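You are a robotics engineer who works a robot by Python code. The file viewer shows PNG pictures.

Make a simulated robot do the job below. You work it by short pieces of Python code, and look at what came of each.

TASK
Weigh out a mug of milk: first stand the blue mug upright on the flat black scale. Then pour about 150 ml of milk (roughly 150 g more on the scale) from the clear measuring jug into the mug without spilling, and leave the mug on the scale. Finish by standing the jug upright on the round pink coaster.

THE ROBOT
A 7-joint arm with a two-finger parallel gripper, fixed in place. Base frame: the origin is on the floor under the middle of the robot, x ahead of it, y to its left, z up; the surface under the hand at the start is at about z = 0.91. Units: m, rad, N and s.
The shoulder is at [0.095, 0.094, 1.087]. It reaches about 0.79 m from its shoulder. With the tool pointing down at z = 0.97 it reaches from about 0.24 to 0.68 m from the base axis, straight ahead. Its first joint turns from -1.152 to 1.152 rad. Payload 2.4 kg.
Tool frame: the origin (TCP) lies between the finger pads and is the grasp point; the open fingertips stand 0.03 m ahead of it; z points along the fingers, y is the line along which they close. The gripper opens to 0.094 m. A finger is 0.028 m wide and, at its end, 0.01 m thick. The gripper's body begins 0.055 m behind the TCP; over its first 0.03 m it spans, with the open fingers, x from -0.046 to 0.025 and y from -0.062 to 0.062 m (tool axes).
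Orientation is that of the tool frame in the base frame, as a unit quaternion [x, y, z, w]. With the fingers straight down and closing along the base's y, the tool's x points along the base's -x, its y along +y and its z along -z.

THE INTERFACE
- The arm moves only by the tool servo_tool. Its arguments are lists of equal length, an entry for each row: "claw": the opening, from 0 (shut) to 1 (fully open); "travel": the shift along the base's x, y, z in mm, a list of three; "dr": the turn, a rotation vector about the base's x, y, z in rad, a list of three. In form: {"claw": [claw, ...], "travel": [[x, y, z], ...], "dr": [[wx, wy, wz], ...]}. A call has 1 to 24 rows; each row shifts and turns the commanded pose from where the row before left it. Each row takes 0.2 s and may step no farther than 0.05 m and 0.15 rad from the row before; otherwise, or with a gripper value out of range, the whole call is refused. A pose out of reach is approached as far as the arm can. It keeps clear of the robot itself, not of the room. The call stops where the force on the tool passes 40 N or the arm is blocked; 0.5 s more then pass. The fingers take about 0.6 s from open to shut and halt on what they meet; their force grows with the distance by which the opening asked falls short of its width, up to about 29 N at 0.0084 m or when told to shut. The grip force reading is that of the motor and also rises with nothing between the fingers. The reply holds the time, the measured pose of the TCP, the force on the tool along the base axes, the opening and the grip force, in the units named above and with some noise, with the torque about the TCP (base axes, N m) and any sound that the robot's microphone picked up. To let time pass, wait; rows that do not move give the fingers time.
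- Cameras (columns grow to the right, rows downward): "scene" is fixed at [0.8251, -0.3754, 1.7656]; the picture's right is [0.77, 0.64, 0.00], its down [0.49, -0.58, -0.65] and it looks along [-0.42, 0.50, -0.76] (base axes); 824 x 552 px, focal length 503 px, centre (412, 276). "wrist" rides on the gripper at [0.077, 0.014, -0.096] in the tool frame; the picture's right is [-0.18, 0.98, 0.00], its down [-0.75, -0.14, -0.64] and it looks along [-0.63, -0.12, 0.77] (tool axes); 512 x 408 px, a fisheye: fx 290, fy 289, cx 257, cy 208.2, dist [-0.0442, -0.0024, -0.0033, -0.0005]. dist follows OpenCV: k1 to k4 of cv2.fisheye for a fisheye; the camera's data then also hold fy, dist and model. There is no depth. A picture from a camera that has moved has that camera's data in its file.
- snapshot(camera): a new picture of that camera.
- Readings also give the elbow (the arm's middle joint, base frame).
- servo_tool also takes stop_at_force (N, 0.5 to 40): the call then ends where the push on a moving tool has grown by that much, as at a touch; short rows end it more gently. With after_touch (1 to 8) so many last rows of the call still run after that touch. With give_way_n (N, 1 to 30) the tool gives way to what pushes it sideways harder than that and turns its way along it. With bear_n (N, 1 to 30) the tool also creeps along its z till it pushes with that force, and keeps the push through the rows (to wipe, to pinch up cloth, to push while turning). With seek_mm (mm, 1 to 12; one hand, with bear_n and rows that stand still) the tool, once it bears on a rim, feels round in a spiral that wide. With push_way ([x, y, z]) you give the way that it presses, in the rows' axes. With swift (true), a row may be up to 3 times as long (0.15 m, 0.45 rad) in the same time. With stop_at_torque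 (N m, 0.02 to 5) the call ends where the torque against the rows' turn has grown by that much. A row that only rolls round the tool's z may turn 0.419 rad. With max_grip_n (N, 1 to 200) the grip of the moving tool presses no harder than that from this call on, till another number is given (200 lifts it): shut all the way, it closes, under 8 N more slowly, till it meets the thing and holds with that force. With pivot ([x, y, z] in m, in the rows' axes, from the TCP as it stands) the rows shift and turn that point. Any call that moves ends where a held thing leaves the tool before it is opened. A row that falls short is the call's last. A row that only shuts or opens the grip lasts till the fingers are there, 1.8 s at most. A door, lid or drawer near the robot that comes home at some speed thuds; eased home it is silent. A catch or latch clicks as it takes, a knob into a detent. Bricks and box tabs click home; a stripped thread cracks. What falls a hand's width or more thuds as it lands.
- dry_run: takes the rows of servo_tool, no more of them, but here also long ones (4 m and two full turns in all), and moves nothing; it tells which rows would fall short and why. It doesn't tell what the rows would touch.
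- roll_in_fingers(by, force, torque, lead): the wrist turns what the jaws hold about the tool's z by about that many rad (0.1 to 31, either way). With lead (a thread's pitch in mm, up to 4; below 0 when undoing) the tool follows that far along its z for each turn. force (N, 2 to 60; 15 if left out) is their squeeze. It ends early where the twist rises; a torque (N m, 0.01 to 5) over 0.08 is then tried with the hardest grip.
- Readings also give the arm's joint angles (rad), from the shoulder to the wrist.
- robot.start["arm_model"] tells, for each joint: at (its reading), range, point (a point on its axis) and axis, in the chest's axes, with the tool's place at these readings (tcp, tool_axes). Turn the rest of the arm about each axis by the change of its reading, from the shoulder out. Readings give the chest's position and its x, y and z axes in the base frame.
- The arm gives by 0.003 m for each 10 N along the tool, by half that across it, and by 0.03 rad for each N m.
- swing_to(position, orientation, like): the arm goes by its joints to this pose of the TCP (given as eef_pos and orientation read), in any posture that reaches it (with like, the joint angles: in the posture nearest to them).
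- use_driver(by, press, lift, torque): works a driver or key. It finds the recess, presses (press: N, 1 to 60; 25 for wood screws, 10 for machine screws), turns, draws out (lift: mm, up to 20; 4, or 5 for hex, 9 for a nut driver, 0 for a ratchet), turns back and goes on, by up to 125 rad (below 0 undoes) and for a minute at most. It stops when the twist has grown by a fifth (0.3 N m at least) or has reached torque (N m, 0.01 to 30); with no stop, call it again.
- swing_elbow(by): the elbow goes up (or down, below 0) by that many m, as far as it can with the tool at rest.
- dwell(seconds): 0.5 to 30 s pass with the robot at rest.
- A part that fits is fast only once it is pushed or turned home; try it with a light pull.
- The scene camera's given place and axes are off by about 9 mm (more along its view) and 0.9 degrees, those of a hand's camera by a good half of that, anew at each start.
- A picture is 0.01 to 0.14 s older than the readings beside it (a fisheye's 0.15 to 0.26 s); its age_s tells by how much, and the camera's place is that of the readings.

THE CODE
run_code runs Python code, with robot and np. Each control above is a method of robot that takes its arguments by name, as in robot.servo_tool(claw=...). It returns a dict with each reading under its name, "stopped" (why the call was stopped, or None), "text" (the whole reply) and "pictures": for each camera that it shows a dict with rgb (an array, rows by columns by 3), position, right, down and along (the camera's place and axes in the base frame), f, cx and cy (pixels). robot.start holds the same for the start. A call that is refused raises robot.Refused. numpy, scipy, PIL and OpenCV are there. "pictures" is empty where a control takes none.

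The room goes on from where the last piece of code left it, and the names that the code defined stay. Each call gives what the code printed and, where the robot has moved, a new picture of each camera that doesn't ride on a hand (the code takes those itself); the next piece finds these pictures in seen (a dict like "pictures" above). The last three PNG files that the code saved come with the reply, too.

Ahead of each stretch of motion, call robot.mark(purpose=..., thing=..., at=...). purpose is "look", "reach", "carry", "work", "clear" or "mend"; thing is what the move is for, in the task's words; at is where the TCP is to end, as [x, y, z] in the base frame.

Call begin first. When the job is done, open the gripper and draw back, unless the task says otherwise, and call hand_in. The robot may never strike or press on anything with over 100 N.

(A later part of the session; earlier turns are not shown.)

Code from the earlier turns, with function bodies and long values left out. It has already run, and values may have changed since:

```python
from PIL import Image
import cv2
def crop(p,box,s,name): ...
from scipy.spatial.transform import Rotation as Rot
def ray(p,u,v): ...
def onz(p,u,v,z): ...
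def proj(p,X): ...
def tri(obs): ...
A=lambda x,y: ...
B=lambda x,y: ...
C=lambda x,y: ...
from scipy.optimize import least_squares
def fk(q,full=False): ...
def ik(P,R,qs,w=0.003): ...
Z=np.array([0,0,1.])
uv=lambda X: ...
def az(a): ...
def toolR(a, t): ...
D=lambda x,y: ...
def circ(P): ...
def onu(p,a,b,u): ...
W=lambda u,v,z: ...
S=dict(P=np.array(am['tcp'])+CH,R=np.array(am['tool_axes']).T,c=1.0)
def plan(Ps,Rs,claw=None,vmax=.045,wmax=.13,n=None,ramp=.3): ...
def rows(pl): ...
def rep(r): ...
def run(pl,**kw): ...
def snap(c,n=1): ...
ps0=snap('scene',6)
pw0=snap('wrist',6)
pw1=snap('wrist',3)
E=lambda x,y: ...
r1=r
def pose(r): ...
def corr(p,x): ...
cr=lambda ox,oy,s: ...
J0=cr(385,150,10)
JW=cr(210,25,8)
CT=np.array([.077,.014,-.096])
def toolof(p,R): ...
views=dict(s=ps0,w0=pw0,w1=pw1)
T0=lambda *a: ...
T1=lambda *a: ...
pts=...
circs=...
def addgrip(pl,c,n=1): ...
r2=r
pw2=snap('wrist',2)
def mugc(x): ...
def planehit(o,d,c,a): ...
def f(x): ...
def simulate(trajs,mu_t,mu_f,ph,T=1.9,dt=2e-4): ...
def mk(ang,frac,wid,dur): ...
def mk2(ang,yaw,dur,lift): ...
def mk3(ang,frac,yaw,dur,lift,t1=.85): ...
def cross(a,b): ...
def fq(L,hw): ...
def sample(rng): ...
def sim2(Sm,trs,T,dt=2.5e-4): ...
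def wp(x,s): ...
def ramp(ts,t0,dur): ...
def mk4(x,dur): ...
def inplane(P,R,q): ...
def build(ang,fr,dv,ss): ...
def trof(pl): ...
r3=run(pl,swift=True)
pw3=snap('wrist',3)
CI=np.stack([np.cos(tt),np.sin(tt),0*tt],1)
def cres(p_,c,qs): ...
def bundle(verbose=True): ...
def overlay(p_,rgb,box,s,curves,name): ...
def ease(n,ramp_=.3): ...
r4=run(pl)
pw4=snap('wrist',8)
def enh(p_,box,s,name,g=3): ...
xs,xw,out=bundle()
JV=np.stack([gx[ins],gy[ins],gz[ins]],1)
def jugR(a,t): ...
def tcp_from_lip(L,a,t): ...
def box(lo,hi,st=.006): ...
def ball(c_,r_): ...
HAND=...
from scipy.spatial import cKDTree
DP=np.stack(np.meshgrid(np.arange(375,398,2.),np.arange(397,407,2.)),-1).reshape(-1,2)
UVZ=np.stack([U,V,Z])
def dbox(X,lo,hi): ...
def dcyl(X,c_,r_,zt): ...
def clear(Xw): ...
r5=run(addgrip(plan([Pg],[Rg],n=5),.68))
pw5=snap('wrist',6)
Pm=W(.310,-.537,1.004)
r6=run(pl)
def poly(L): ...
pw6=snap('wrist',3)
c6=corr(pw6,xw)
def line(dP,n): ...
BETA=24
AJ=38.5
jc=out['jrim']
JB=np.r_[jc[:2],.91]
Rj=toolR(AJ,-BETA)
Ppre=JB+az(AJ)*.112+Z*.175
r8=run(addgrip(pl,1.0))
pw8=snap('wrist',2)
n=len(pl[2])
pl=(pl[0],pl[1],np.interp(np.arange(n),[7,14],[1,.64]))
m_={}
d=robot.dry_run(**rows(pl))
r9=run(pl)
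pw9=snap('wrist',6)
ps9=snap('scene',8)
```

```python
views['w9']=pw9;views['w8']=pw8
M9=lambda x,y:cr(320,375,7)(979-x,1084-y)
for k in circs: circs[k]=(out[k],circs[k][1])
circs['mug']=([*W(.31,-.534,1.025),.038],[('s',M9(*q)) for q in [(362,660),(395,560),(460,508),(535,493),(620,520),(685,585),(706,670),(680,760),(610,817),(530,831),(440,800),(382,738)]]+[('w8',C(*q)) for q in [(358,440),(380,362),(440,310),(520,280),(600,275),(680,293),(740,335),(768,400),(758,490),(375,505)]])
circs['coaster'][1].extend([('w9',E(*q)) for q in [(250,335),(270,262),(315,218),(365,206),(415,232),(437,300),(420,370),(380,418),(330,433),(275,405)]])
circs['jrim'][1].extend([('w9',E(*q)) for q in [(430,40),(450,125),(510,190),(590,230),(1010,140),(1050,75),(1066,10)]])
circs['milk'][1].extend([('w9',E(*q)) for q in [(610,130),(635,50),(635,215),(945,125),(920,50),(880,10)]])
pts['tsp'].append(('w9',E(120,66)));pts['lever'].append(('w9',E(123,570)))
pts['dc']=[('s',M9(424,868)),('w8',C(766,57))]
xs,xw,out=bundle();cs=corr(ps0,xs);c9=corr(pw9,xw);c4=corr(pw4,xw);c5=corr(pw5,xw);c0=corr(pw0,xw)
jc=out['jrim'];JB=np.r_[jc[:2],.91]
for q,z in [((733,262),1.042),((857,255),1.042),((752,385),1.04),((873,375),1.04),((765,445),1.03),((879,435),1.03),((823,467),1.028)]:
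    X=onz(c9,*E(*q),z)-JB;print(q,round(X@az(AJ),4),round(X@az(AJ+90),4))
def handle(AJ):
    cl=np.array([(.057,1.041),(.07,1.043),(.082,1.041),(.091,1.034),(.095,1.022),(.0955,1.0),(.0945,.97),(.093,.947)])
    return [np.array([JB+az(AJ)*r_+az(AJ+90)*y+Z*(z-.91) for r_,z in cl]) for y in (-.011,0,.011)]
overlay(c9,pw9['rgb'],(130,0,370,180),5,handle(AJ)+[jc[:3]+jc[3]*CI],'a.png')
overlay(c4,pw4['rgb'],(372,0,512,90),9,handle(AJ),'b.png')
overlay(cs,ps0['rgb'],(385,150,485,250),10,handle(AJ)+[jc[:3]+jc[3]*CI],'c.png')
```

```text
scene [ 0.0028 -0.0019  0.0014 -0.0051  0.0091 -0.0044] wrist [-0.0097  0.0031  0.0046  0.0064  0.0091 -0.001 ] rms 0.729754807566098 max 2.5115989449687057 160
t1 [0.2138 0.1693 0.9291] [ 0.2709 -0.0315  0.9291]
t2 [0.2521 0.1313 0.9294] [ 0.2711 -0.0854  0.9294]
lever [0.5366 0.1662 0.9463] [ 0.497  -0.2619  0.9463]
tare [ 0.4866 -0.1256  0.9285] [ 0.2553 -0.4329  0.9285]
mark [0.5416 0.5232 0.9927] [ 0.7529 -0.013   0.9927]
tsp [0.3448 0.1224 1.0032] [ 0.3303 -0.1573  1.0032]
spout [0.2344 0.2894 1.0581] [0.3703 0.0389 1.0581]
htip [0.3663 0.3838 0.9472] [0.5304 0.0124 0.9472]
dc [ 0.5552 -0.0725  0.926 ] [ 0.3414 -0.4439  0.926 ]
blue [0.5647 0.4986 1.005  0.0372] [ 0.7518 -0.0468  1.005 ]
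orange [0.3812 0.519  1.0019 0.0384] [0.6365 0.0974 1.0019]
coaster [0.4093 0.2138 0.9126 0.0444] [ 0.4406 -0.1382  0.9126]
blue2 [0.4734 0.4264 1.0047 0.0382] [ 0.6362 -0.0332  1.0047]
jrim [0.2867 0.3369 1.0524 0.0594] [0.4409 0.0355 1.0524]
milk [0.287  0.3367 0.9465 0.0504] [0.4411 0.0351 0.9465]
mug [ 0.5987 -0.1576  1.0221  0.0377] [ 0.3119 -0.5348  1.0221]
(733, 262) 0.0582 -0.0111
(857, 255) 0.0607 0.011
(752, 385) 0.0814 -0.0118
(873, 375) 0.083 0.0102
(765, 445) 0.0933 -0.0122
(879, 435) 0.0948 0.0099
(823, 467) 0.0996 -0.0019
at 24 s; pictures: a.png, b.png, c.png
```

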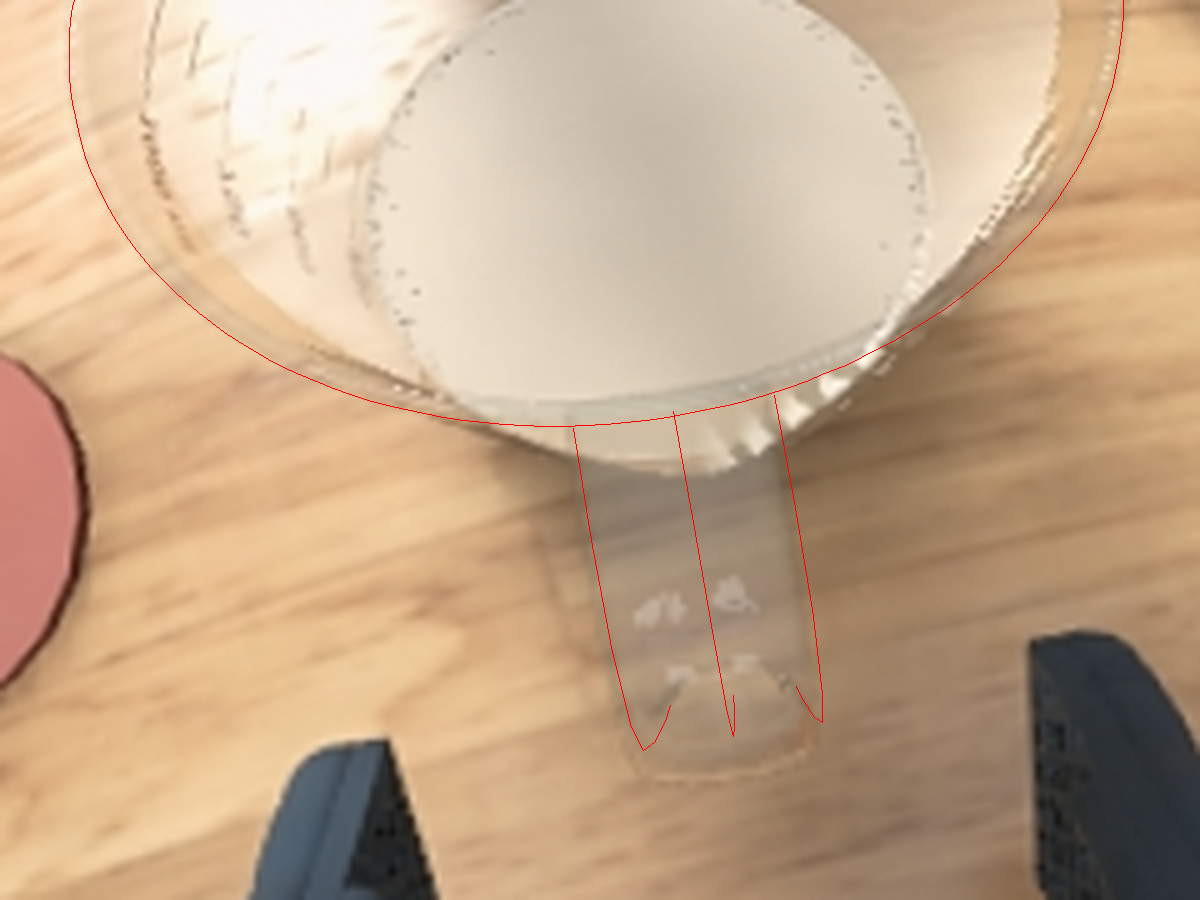

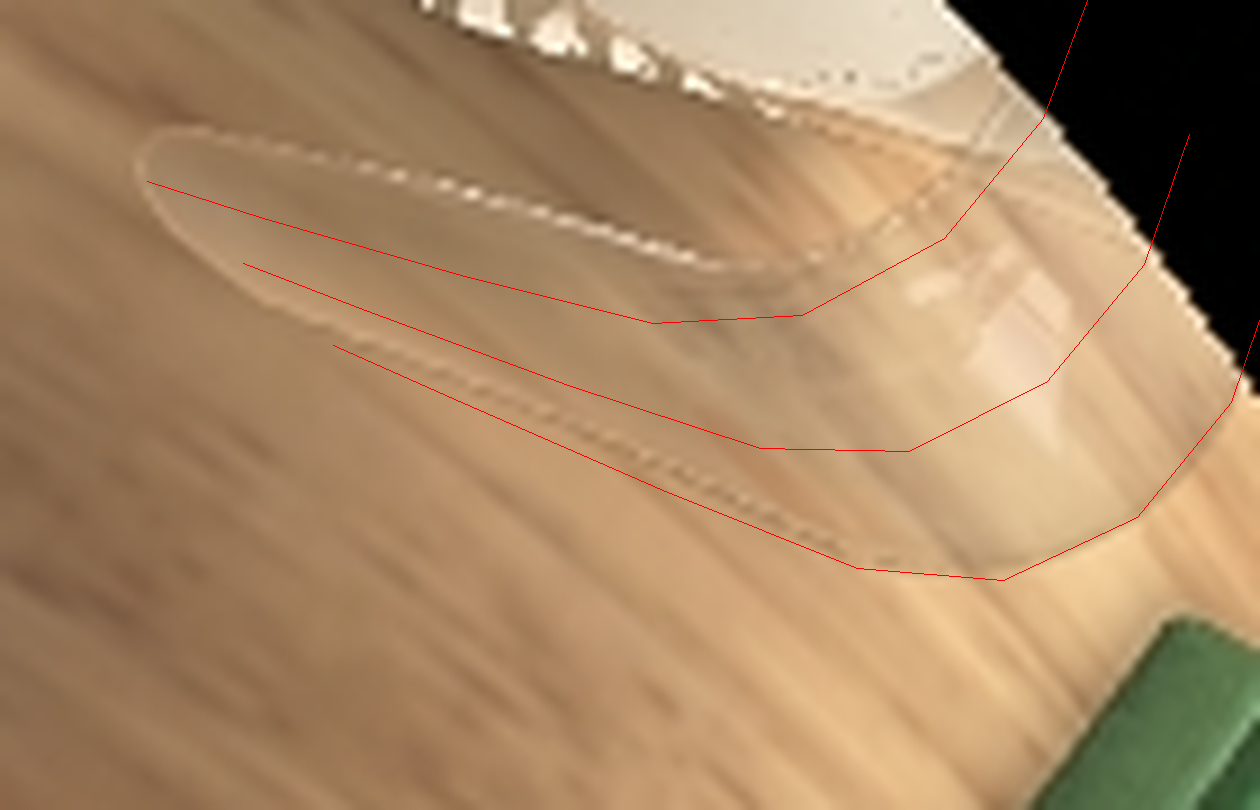

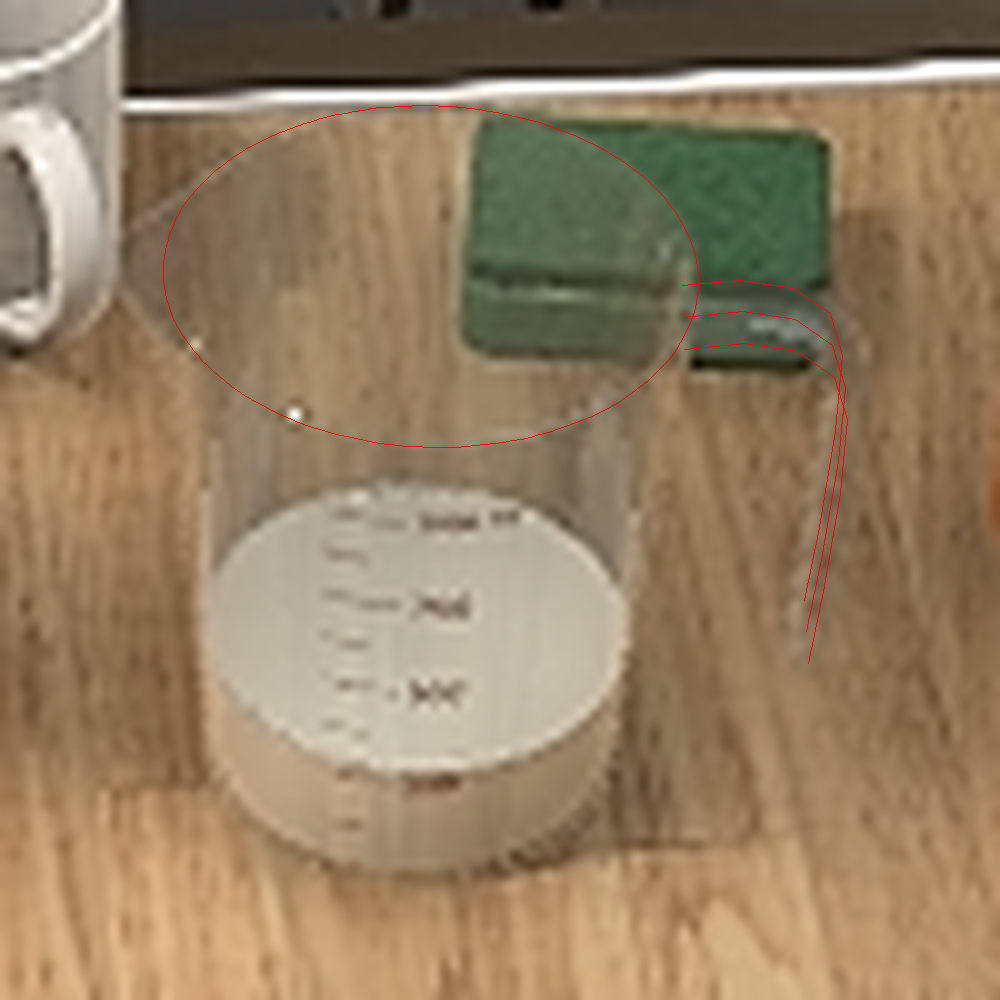

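```python
AJ=38.0;Rj=toolR(AJ,-BETA);Pj=JB+az(AJ)*.092+Z*.0935
robot.mark(purpose='reach',thing='clear measuring jug',at=Pj.tolist())
r10=run(addgrip(plan([Pj],[Rj],claw=.45,n=6),0.0))
pw10=snap('wrist');pw10=snap('wrist',4);ps10=snap('scene',6);c10=corr(pw10,xw)
overlay(c10,pw10['rgb'],(0,0,512,408),3,handle(AJ)+[jc[:3]+jc[3]*CI],'a.png')
overlay(cs,ps10['rgb'],(385,140,505,250),9,handle(AJ)[1:2]+[jc[:3]+jc[3]*CI],'c.png')
```

```text
t 26.3 stop None uvz [0.5314 0.0247 1.0022] err mm [-0.9043 -0.3069 -1.3   ] rot err [-0.0008  0.0047 -0.0034] 
 F [-0.3, -0.5, 0.3] T [0.05, 0.01, -0.01] w 0.0263 g 29.1 q [-0.661, -0.187, 0.836, 1.26, 0.08, 1.461, 0.162]
at 26 s; pictures: scene, a.png, c.png
```

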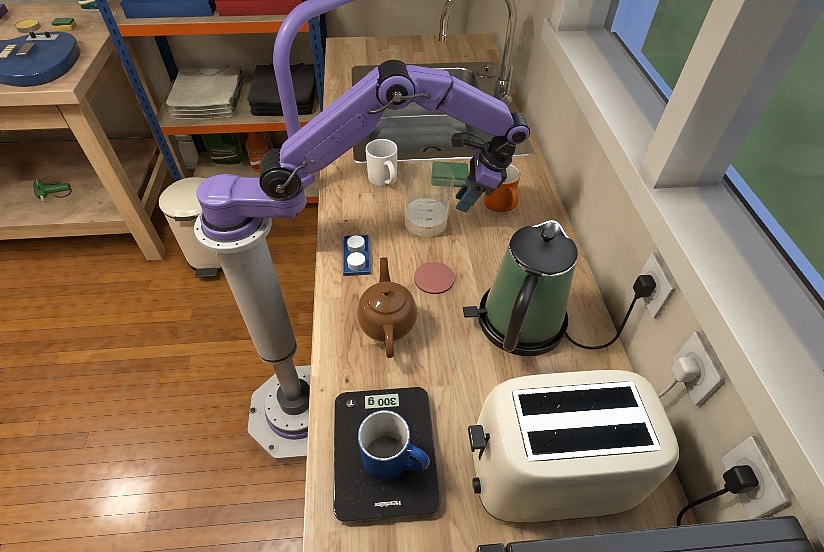

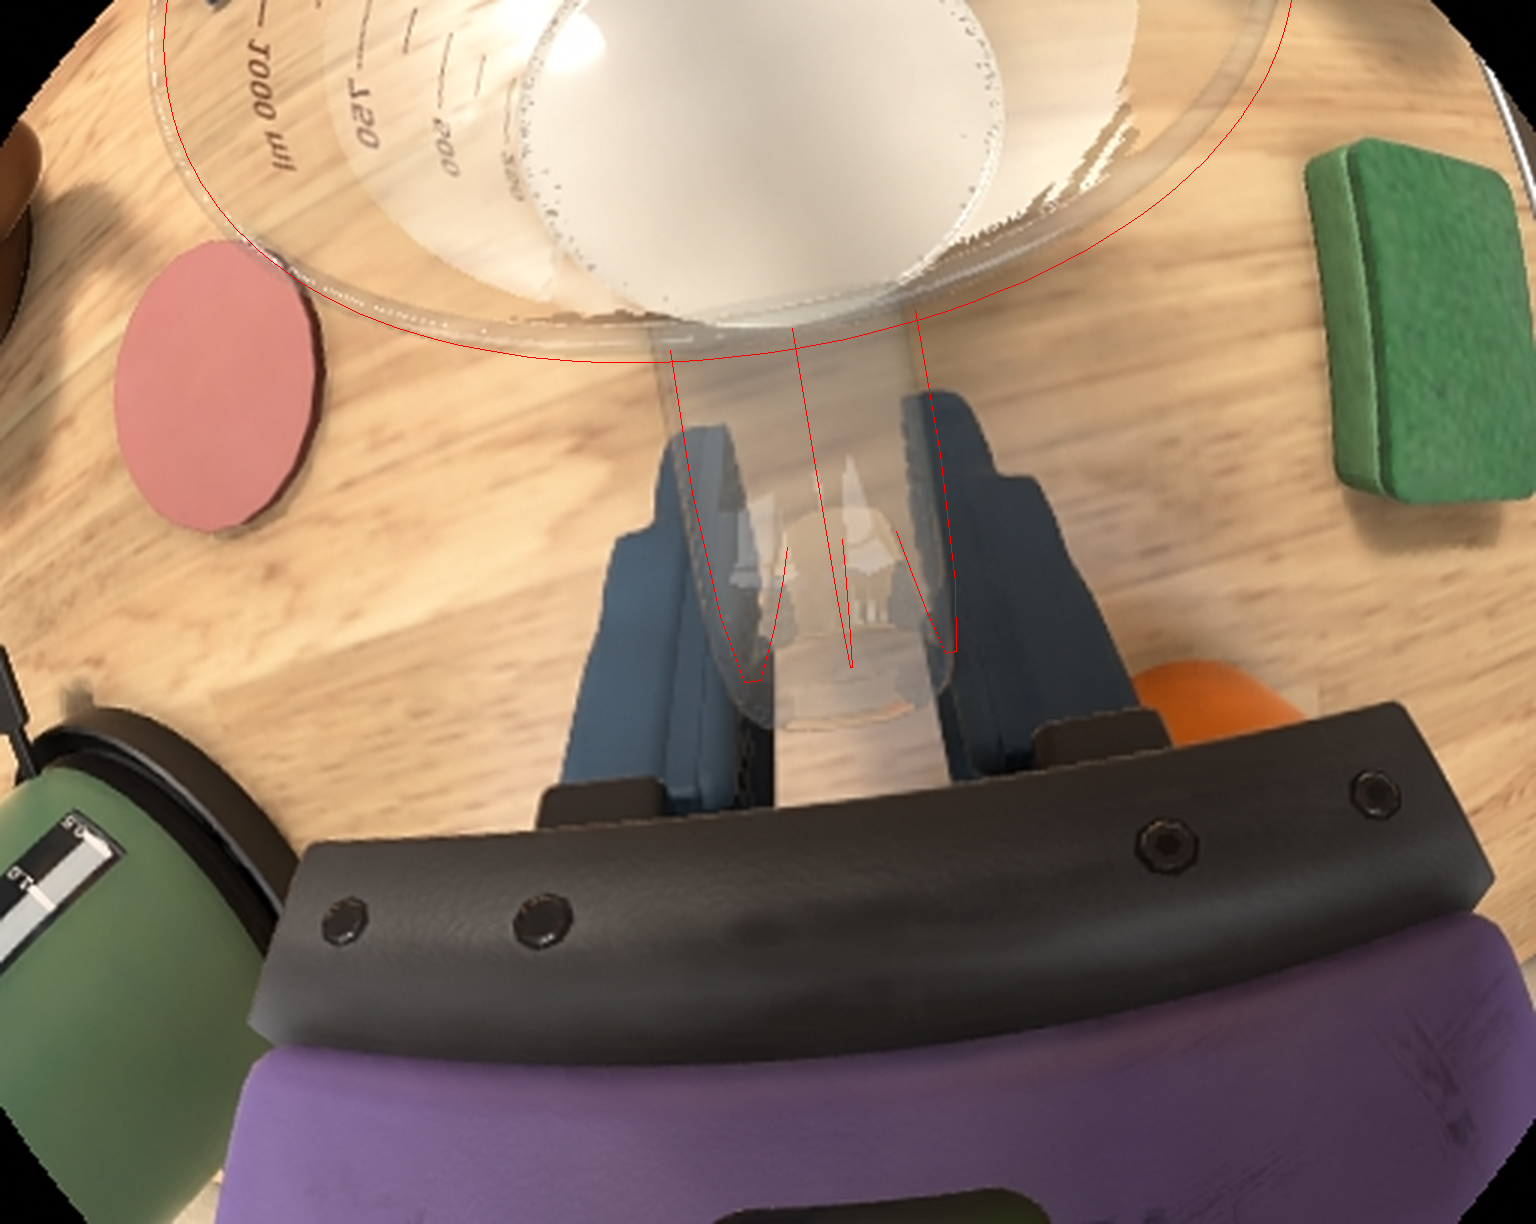

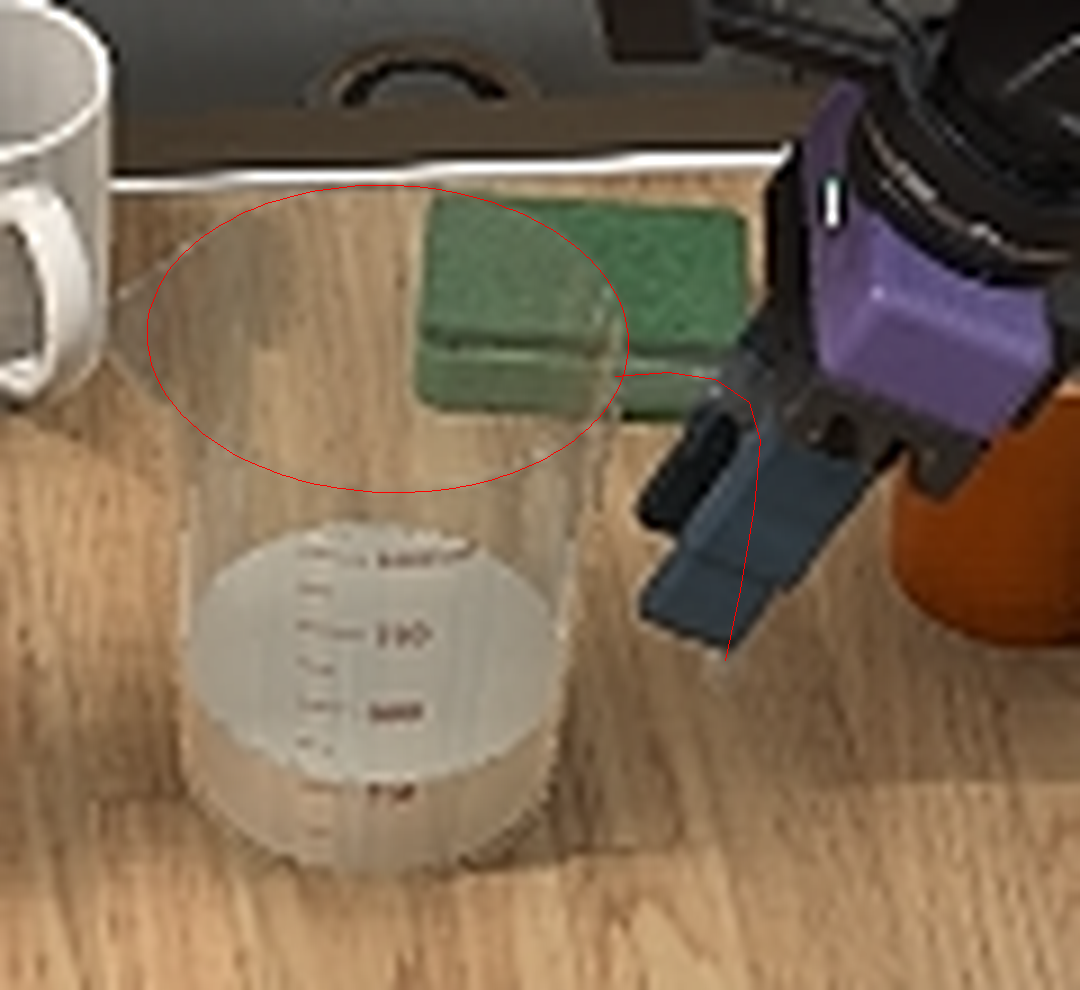

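```python
robot.mark(purpose='carry',thing='clear measuring jug',at=W(.38,-.44,1.18).tolist())
r11=run(plan([Pj+Z*.03],[Rj],n=4))
pw11=snap('wrist');pw11=snap('wrist',4);ps11=snap('scene',6)
overlay(c10,pw11['rgb'],(0,0,512,408),3,handle(AJ)+[jc[:3]+jc[3]*CI],'a.png')
overlay(cs,ps11['rgb'],(385,130,505,240),9,[jc[:3]+Z*.03+jc[3]*CI,JB+Z*.03+.05*CI],'c.png')
```

```text
t 27.5 stop None uvz [0.5317 0.0239 1.0331] err mm [-0.1043 -0.6069 -0.4   ] rot err [ 0.0009  0.0011 -0.0013] 
 F [0.7, -0.3, -4.6] T [0.21, -0.25, -0.03] w 0.0263 g 28.8 q [-0.665, -0.185, 0.792, 1.222, 0.079, 1.539, 0.169]
at 28 s; pictures: scene, a.png, c.png
```

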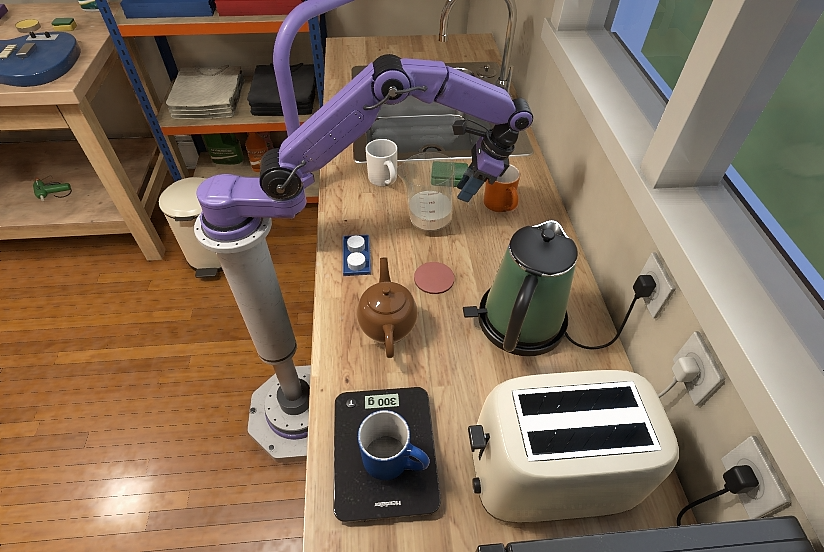

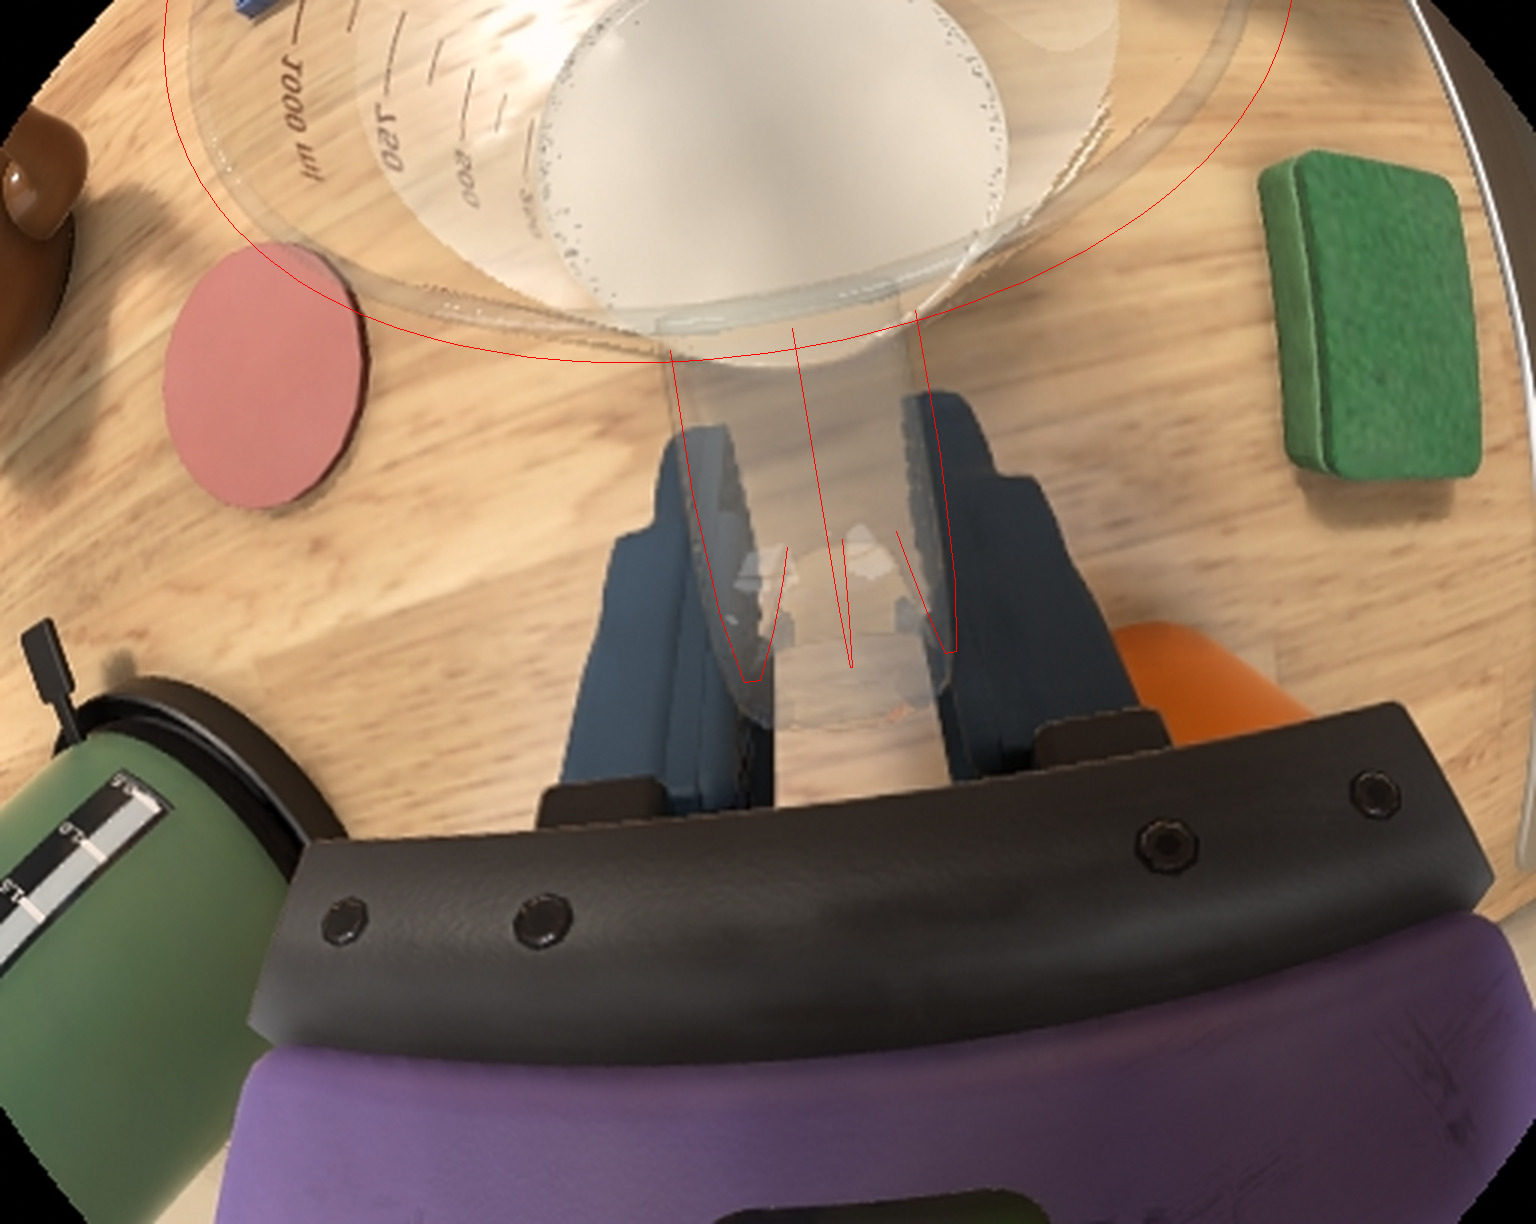

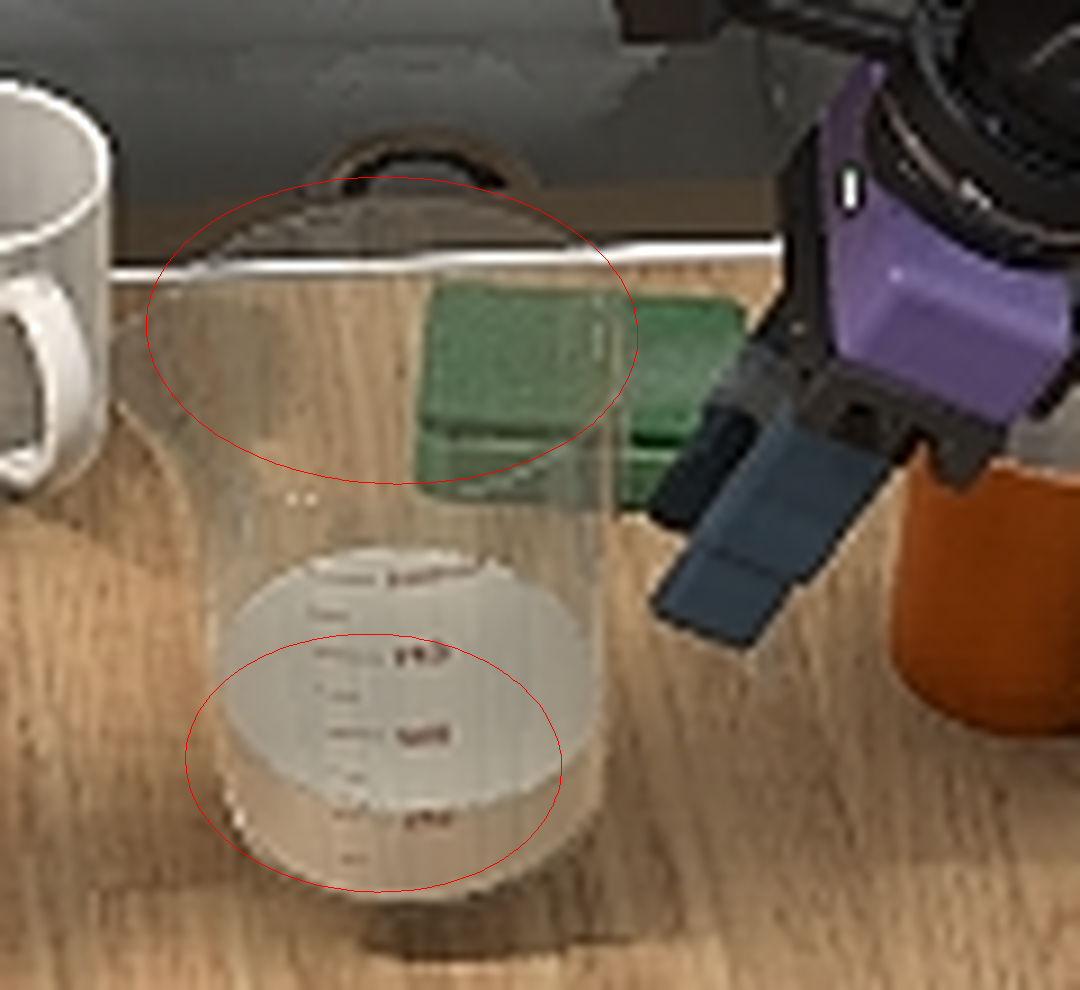

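```python
def track(pa,pb,boxes):
    o=[]
    for b in boxes:
        ga=cv2.resize(pa['rgb'][:,:,1].astype(np.float32),None,fx=4,fy=4,interpolation=cv2.INTER_CUBIC);gb=cv2.resize(pb['rgb'][:,:,1].astype(np.float32),None,fx=4,fy=4,interpolation=cv2.INTER_CUBIC)
        ga=np.minimum(ga/cv2.GaussianBlur(ga+1,(0,0),10)-1,0);gb=np.minimum(gb/cv2.GaussianBlur(gb+1,(0,0),10)-1,0)
        T=ga[b[1]*4:b[3]*4,b[0]*4:b[2]*4];x0=max(0,b[0]-25)*4;y0=max(0,b[1]-25)*4;m=cv2.matchTemplate(gb[y0:(b[3]+35)*4,x0:(b[2]+35)*4],T,cv2.TM_CCOEFF_NORMED);_,v,_,l=cv2.minMaxLoc(m);o.append(((l[0]+x0)/4-b[0],(l[1]+y0)/4-b[1],round(v,2)))
    return o
TB=[(90,17,110,63),(122,32,137,61),(149,48,163,72)]
pa=snap('wrist',2);print('now',track(pw11,pa,TB),'before lift',track(pw11,pw10,TB))
r12=robot.dwell(seconds=1.0);rep(r12)
pw12=snap('wrist');pw12=snap('wrist',3);print('after',track(pw11,pw12,TB))
overlay(c10,pw12['rgb'],(0,0,512,408),3,handle(AJ)+[jc[:3]+jc[3]*CI],'a.png')
```

```text
now [(0.0, 0.0, 1.0), (0.0, 0.0, 1.0), (0.0, 0.0, 1.0)] before lift [(-10.5, -4.5, 0.72), (-8.5, -8.0, 0.86), (-7.0, -10.5, 0.92)]
t 28.5 stop None uvz [0.5317 0.0238 1.0328] err mm [-0.1043 -0.7069 -0.7   ] rot err [ 0.0009  0.0011 -0.0013] 
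 F [-0.1, -0.1, -2.9] T [0.19, -0.27, -0.01] w 0.0263 g 29.2 q [-0.665, -0.185, 0.792, 1.223, 0.079, 1.538, 0.168]
after [(0.25, 0.25, 0.95), (0.25, 0.25, 0.97), (0.0, 0.25, 0.96)]
at 29 s; pictures: scene, a.png
```

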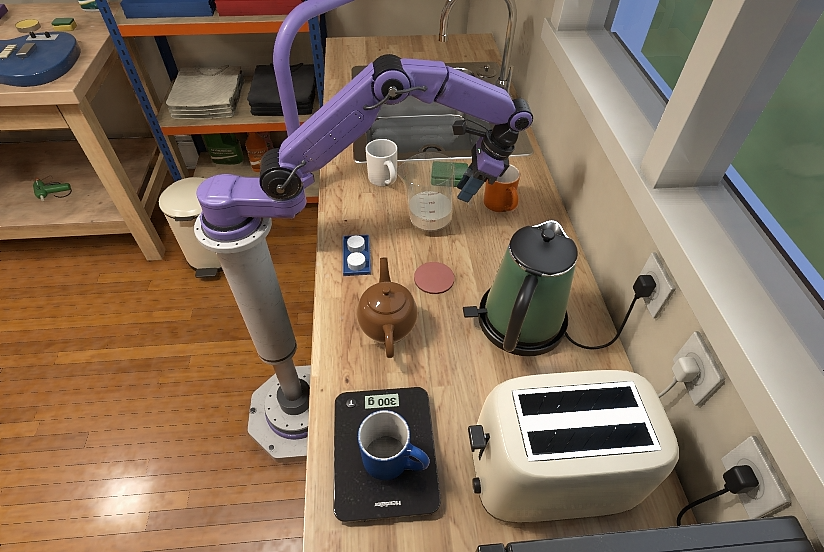

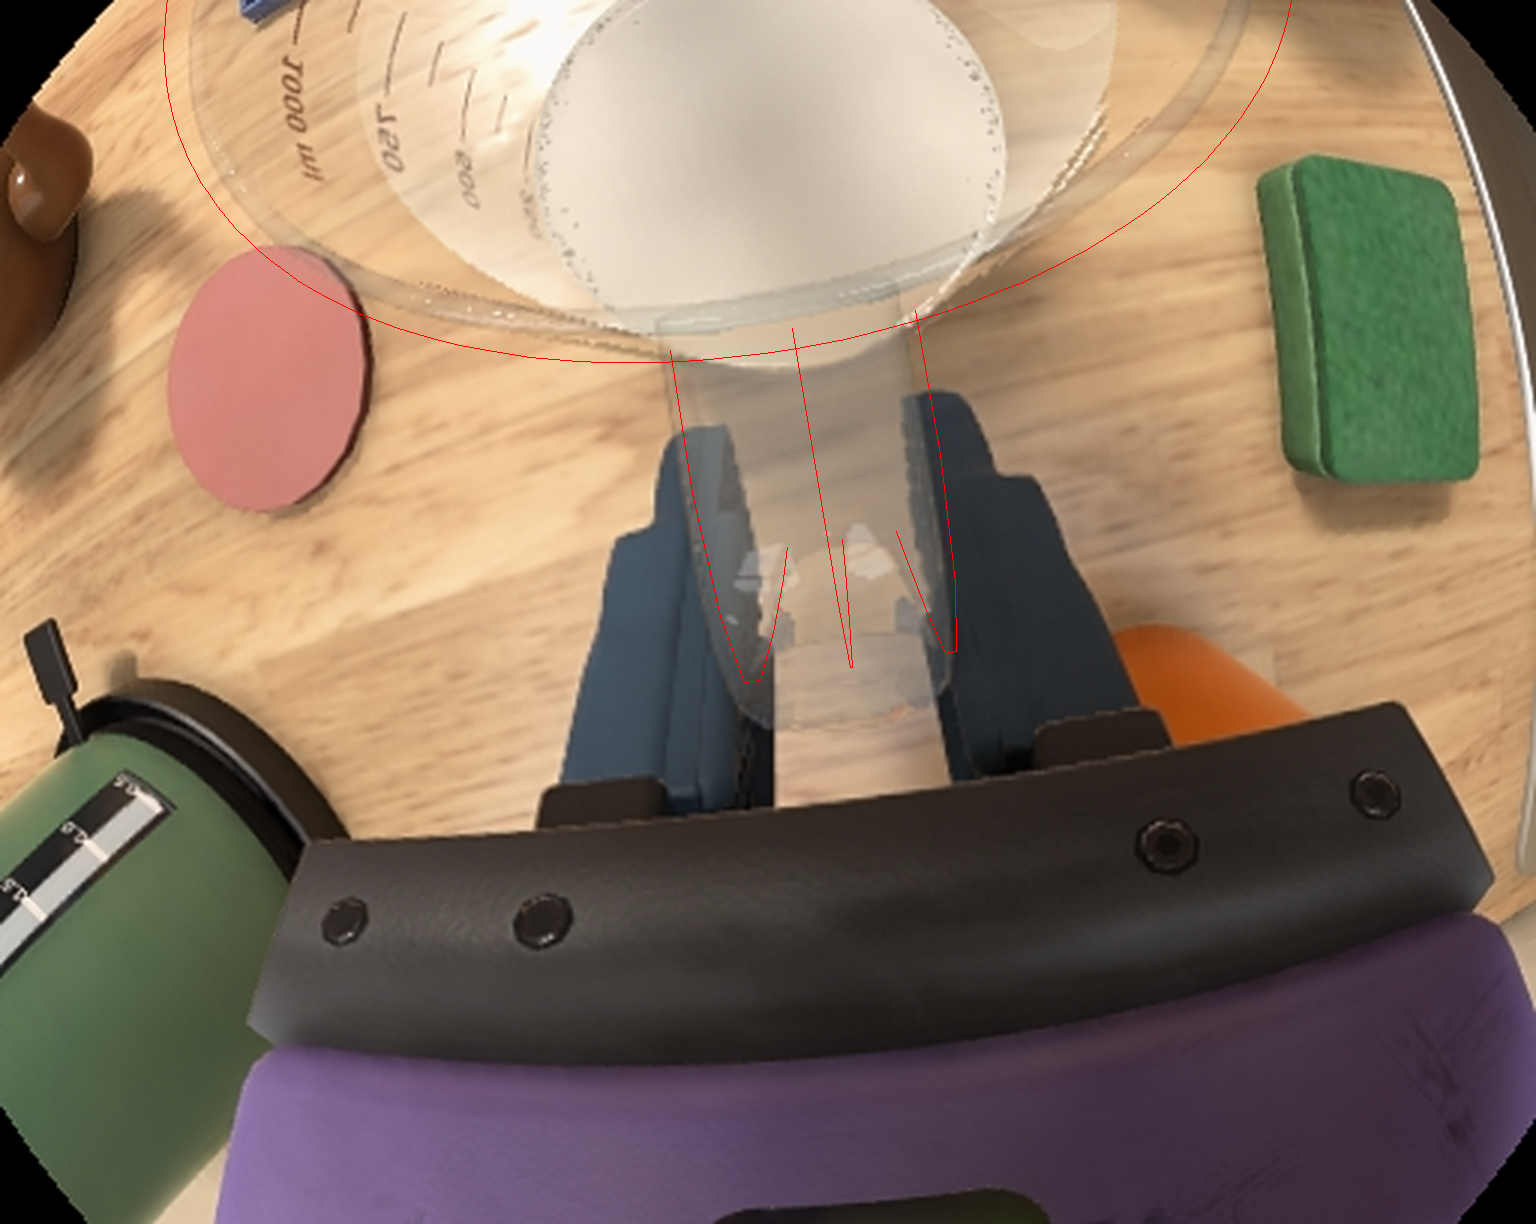

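```python
def tpose(p_):
    M=np.stack([p_['right'],p_['down'],p_['along']],1);R=Rot.from_matrix(M@MC.T).as_matrix();return np.array(p_['position'])-R@CT,R
MC=np.mean([pose(r_)[1].T@np.stack([p_['right'],p_['down'],p_['along']],1) for r_,p_ in ((r1,pw1),(r4,pw4),(r9,pw9),(r10,pw10),(r6,pw6))],0)
CT=np.mean([pose(r_)[1].T@(p_['position']-pose(r_)[0]) for r_,p_ in ((robot.start,pw0),(r1,pw1),(r2,pw2),(r3,pw3),(r4,pw4),(r5,pw5),(r6,pw6),(r8,pw8),(r9,pw9),(r10,pw10),(r11,pw11))],0);print(CT)
rim10=[E(*q) for q in [(148,60),(170,170),(235,255),(400,335),(520,352),(640,352),(1100,228),(1200,140),(1272,20)]]
rim12=[E(*q) for q in [(188,70),(205,170),(250,235),(400,310),(520,332),(700,335),(850,305),(1100,195),(1190,112),(1245,20)]]
mk10=[E(266,110),E(364,115),E(446,148)];mk12=[(q[0]+d[0],q[1]+d[1]) for q,d in zip(mk10,[(10.75,4.75),(8.75,8.25),(7,10.75)])]
P10,R10=tpose(pw10);P12,R12=tpose(pw12);c12=corr(pw12,xw)
mk_=[E(*q) for q in [(520,130),(545,40),(560,235),(680,315),(800,325),(950,240),(1002,120),(975,20)]]
f10=least_squares(lambda x:np.r_[cres(c10,x[:4],rim10),cres(c10,np.r_[x[:2],out['milk'][2:]],mk_),(x[2]-1.053)/.002,(x[3]-.059)/.001],jc,x_scale=.01);print(f10.x,jc,np.abs(f10.fun).max())
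JB2=np.r_[f10.x[:2],.909];RJ0=jugR(AJ,0);RIMJ=Z*(f10.x[2]-.909)+f10.x[3]*CI
MK=[]
for q in mk10:
    o,d=ray(c10,*q);t=np.linspace(.07,.25,3001);X=o+np.outer(t,d);i=np.argmax(np.linalg.norm(X[:,:2]-JB2[:2],axis=1)>.0505+(X[:,2]-.91)*.053);MK.append(RJ0.T@(X[i]-JB2))
MK=np.array(MK);print(MK)
HT=RJ0.T@(onz(c10,*E(855,722),1.03)-JB2);print(HT)
def curve_res(Y,qs):
    M=(Y[1:]+Y[:-1])/2;T=np.diff(Y,axis=0);T/=np.linalg.norm(T,axis=1)[:,None];qs=np.array(qs);i=np.linalg.norm(qs[:,None]-M,axis=2).argmin(1);e=qs-M[i];return T[i,0]*e[:,1]-T[i,1]*e[:,0]
def slip(x): Rr=Rot.from_rotvec(x[3:]).as_matrix();return JB2+RJ0@(HT+x[:3]-Rr@HT),RJ0@Rr
def f(x):
    o,R=slip(x);return np.r_[curve_res(proj(c10,o+RIMJ@R.T),rim12),(proj(c10,o+MK@R.T)-mk12).ravel()*2,proj(c10,o+R@HT)[0]-E(855,721),x[:3]/.003]
ff=least_squares(f,np.zeros(6),x_scale=.01);print(ff.x[:3],np.degrees(ff.x[3:]),np.abs(ff.fun).max())
o,R=slip(ff.x);OJT=R10.T@(o-P10);RTJ=R10.T@R
print('spout in jug',RJ0.T@(out['spout']-JB))
for p_,q in ((cs,J0(112,255)),(c0,JW(168,285))): print(RJ0.T@(onz(p_,*q,1.053)-JB))
LIP=np.array([-.0715,0,.144])
def jugw(P,R): return P+R@OJT,R@RTJ
o,R=jugw(P12,R12);SP=np.array([[-.052,.028,.144],LIP,[-.052,-.028,.144]])
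overlay(cs,ps11['rgb'],(385,130,505,240),9,[o+RIMJ@R.T,o+(.05*CI)@R.T,o+SP@R.T],'c.png')
```

```text
[ 0.0767  0.0137 -0.0954]
[0.2866 0.3348 1.0537 0.0601] [0.2867 0.3369 1.0524 0.0594] 2.011188592514177
[[ 0.0136 -0.0554  0.1242]
 [ 0.0074 -0.0551  0.0976]
 [ 0.0068 -0.0537  0.0695]]
[0.1001 0.0012 0.121 ]
[ 0.     -0.     -0.0001] [ 0.541  -4.763   0.1465] 2.0356099447004
spout in jug [-0.0705 -0.0052  0.1481]
[-0.0707  0.0013  0.143 ]
[-0.0703 -0.0061  0.143 ]
at 29 s; pictures: c.png
```

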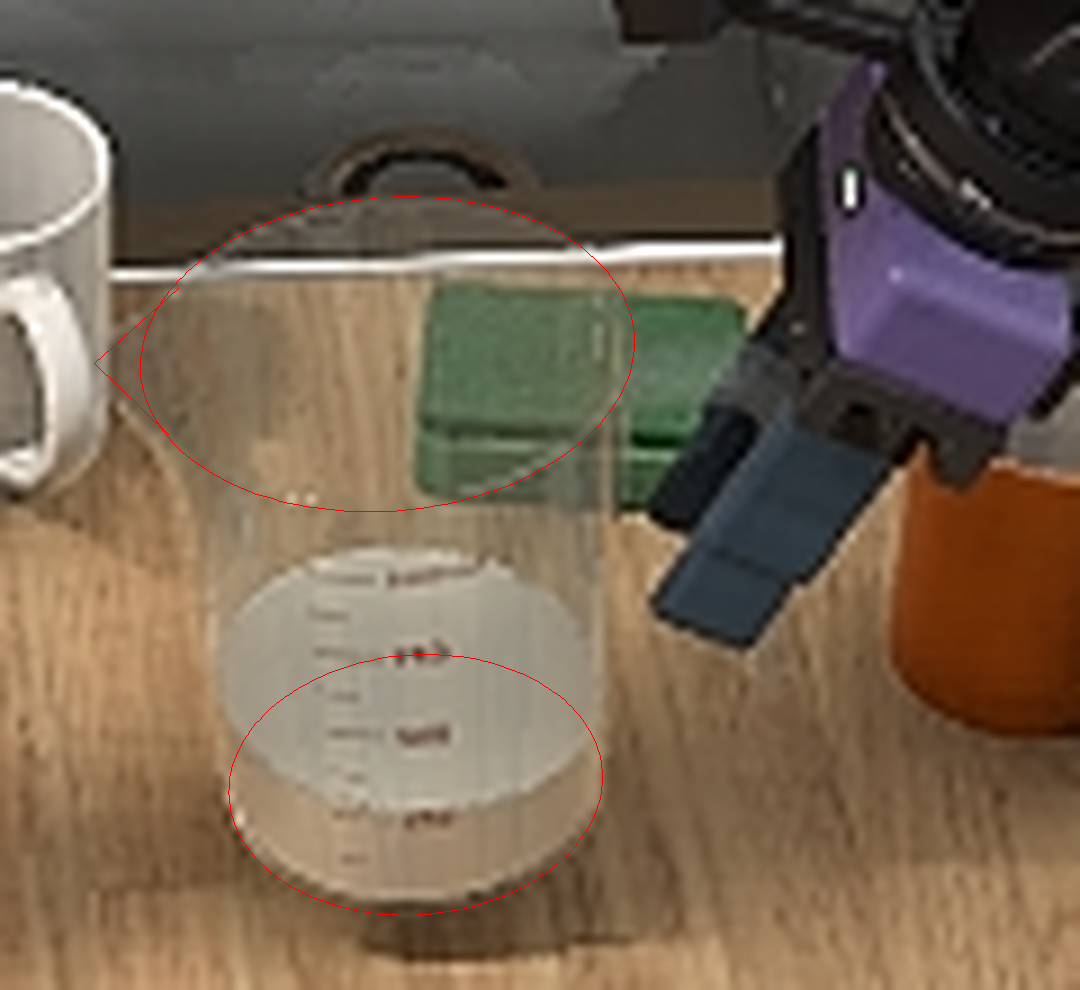

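```python
LIP=np.array([-.0705,0,.145])
def tcp_from_lip(L,a,t):
    Rjw=jugR(a,t);R=Rjw@RTJ.T;return L-Rjw@LIP-R@OJT,R
MG=out['mug'][:3].copy();MG[2]=1.024;print(uv(MG))
JS=np.concatenate([CI[::3]*(.0505+h*.06)+Z*h for h in np.linspace(0,.145,30)]+[np.array([[.098,0,h] for h in np.linspace(.035,.135,8)]),np.linspace([-.0575,0,.115],LIP,8)])
MR=MG+.0415*CI
for a_ in (95,100,105,110):
    o_=[]
    for t,h in ((48,.038),(56,.027),(62,.021),(68,.017),(75,.016)):
        L=MG+Z*h+az(a_)*.008;P,R=tcp_from_lip(L,a_,t);Rj_=jugR(a_,t);m=L+(JV[::60]-LIP)@Rj_.T;m=m[m[:,2]<L[2]+.002]
        Y=proj(cs,np.r_[P+HAND@R.T,m]);X=L+(JS-LIP)@Rj_.T;cl=clear(X);q,e1_,e2_=ik(P,R,np.array([.2,.1,.7,.8,.8,1.7,-1.9]))
        print(a_,t,'vis',round((cKDTree(Y).query(DP)[0]>2).mean(),2),'mug',round(dcyl(X@UVZ.T,uv(MG),.0415,MG[2]),3),{k:float(round(cl[k],3)) for k in('toaster','teapot','kettle')},q.round(2),round(e1_,4),round(X[:,2].min(),3))
```

```text
[ 0.3119 -0.5348  1.024 ]
95 48 vis 0.78 mug 0.02 {'toaster': 0.02, 'teapot': 0.033, 'kettle': 0.072} [ 0.08  0.05  0.62  1.08  0.32  1.52 -1.81] 0.0 0.98
95 56 vis 0.85 mug 0.018 {'toaster': 0.02, 'teapot': 0.035, 'kettle': 0.071} [ 0.13  0.07  0.66  1.02  0.45  1.6  -1.86] 0.0 0.986
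95 62 vis 1.0 mug 0.017 {'toaster': 0.02, 'teapot': 0.038, 'kettle': 0.072} [ 0.16  0.08  0.7   0.96  0.55  1.67 -1.89] 0.0 0.995
95 68 vis 1.0 mug 0.017 {'toaster': 0.02, 'teapot': 0.043, 'kettle': 0.075} [ 0.2   0.09  0.75  0.88  0.64  1.75 -1.9 ] 0.0 1.005
95 75 vis 1.0 mug 0.016 {'toaster': 0.02, 'teapot': 0.051, 'kettle': 0.08} [ 0.25  0.1   0.82  0.77  0.75  1.86 -1.88] 0.0 1.022
100 48 vis 0.68 mug 0.02 {'toaster': 0.032, 'teapot': 0.02, 'kettle': 0.08} [ 0.1   0.03  0.58  1.13  0.32  1.53 -1.9 ] 0.0 0.98
100 56 vis 0.78 mug 0.018 {'toaster': 0.031, 'teapot': 0.022, 'kettle': 0.079} [ 0.14  0.05  0.64  1.05  0.44  1.63 -1.94] 0.0 0.986
100 62 vis 1.0 mug 0.017 {'toaster': 0.032, 'teapot': 0.025, 'kettle': 0.079} [ 0.18  0.07  0.69  0.97  0.53  1.71 -1.96] 0.0 0.995
100 68 vis 1.0 mug 0.017 {'toaster': 0.032, 'teapot': 0.03, 'kettle': 0.081} [ 0.21  0.08  0.75  0.88  0.62  1.81 -1.97] 0.0 1.005
100 75 vis 1.0 mug 0.016 {'toaster': 0.032, 'teapot': 0.04, 'kettle': 0.084} [ 0.26  0.08  0.84  0.73  0.74  1.93 -1.93] 0.0 1.022
105 48 vis 0.63 mug 0.02 {'toaster': 0.043, 'teapot': 0.006, 'kettle': 0.09} [ 0.11  0.02  0.55  1.18  0.31  1.53 -1.98] 0.0 0.98
105 56 vis 0.68 mug 0.018 {'toaster': 0.043, 'teapot': 0.008, 'kettle': 0.089} [ 0.16  0.04  0.62  1.08  0.42  1.65 -2.03] 0.0 0.986
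105 62 vis 0.95 mug 0.017 {'toaster': 0.043, 'teapot': 0.012, 'kettle': 0.088} [ 0.19  0.05  0.68  0.99  0.51  1.75 -2.04] 0.0 0.995
105 68 vis 0.95 mug 0.017 {'toaster': 0.043, 'teapot': 0.019, 'kettle': 0.089} [ 0.22  0.06  0.76  0.87  0.6   1.86 -2.04] 0.0 1.005
105 75 vis 0.97 mug 0.016 {'toaster': 0.043, 'teapot': 0.03, 'kettle': 0.092} [ 0.27  0.07  0.87  0.69  0.72  2.   -1.99] 0.0 1.022
110 48 vis 0.58 mug 0.02 {'toaster': 0.053, 'teapot': 0.002, 'kettle': 0.101} [ 0.13  0.    0.52  1.23  0.29  1.54 -2.07] 0.0 0.98
110 56 vis 0.6 mug 0.018 {'toaster': 0.053, 'teapot': 0.005, 'kettle': 0.1} [ 0.17  0.02  0.6   1.11  0.4   1.67 -2.11] 0.0 0.986
110 62 vis 0.88 mug 0.017 {'toaster': 0.053, 'teapot': 0.008, 'kettle': 0.1} [ 0.2   0.04  0.67  1.    0.48  1.78 -2.12] 0.0 0.995
110 68 vis 0.93 mug 0.017 {'toaster': 0.053, 'teapot': 0.014, 'kettle': 0.1} [ 0.23  0.05  0.76  0.86  0.57  1.9  -2.11] 0.0 1.005
110 75 vis 0.9 mug 0.016 {'toaster': 0.053, 'teapot': 0.024, 'kettle': 0.102} [ 0.51 -0.24  0.88  0.66  0.72  2.01 -1.99] 0.0019 1.022
at 29 s; pictures: none, as the robot has not moved
```

```python
AP=98;TR=lambda a,t:jugR(a,t)@RTJ.T
Pf,Rf=tcp_from_lip(MG+Z*.038+az(AP)*.008,AP,49)
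pl=plan([W(.53,.012,1.12),W(.50,-.09,1.215),W(.44,-.27,1.245),W(.405,-.385,1.21),Pf],[TR(42,20),TR(57,30),TR(82,38),TR(95,44),Rf],n=24,ramp=.33)
m_={}
for P_,R_ in zip(pl[0],pl[1].as_matrix()):
    o,R=jugw(P_,R_);X=np.r_[P_+HAND@R_.T,o+JS@R.T];cl=clear(X);cl['mug']=dcyl(X@UVZ.T,uv(MG),.0415,MG[2]);cl['z']=X[:,2].min()-.91
    for k in cl:m_[k]=float(round(min(m_.get(k,9),cl[k]),3))
d=robot.dry_run(**rows(pl));print(uv(Pf),m_,d['text'],np.linalg.norm(rows(pl)['travel'],axis=1).max(),np.linalg.norm(rows(pl)['dr'],axis=1).max())
assert 'every row' in d['text'] and min(m_.values())>.014
robot.mark(purpose='carry',thing='clear measuring jug',at=Pf.tolist())
r13=run(pl)
def look(tag=''):
    global pwl,psl
    psl=snap('scene');psl=snap('scene',4);pwl=snap('wrist',2);print('slip px',track(pw12,pwl,TB))
    P,R=tpose(pwl);o,Rj_=jugw(P,R);L=o+Rj_@LIP;print('tilt',np.degrees(np.arccos(Rj_[2,2])).round(2),'roll',np.degrees(Rj_[2,1]).round(2),'lip-mug',uv(L-MG))
    overlay(cs,psl['rgb'],(335,330,495,490),7,[o+RIMJ@Rj_.T,o+SP@Rj_.T,o+(.05*CI)@Rj_.T],'a.png')
    Image.fromarray(psl['rgb']).crop((345,370,435,465)).rotate(180).resize((990,1045),Image.LANCZOS).save('b.png')
    crop(pwl,(0,0,512,408),2,'c.png')
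look()
```

```text
[ 0.4026 -0.4133  1.1503] {'toaster': 0.027, 'oven': 0.181, 'kettle': 0.046, 'teapot': 0.026, 'orange': 0.059, 'mug': 0.021, 'z': 0.017} every row is in reach 39.13633406379847 0.09701635454255514
t 33.5 stop None uvz [ 0.4032 -0.4132  1.1507] err mm [0.3547 0.4406 0.4316] rot err [-0.0004  0.0017 -0.001 ] 
 F [-0.9, 0.5, -4.7] T [0.1, 0.0, 0.0] w 0.0263 g 29.0 q [0.199, -0.096, 0.604, 1.098, 0.339, 1.527, -1.833]
slip px [(0.0, 0.0, 0.9), (0.0, 0.0, 0.88), (0.0, 0.25, 0.87)]
tilt 48.75 roll 0.02 lip-mug [0.0043 0.0073 0.0396]
at 34 s; pictures: scene, a.png, b.png, c.png
```

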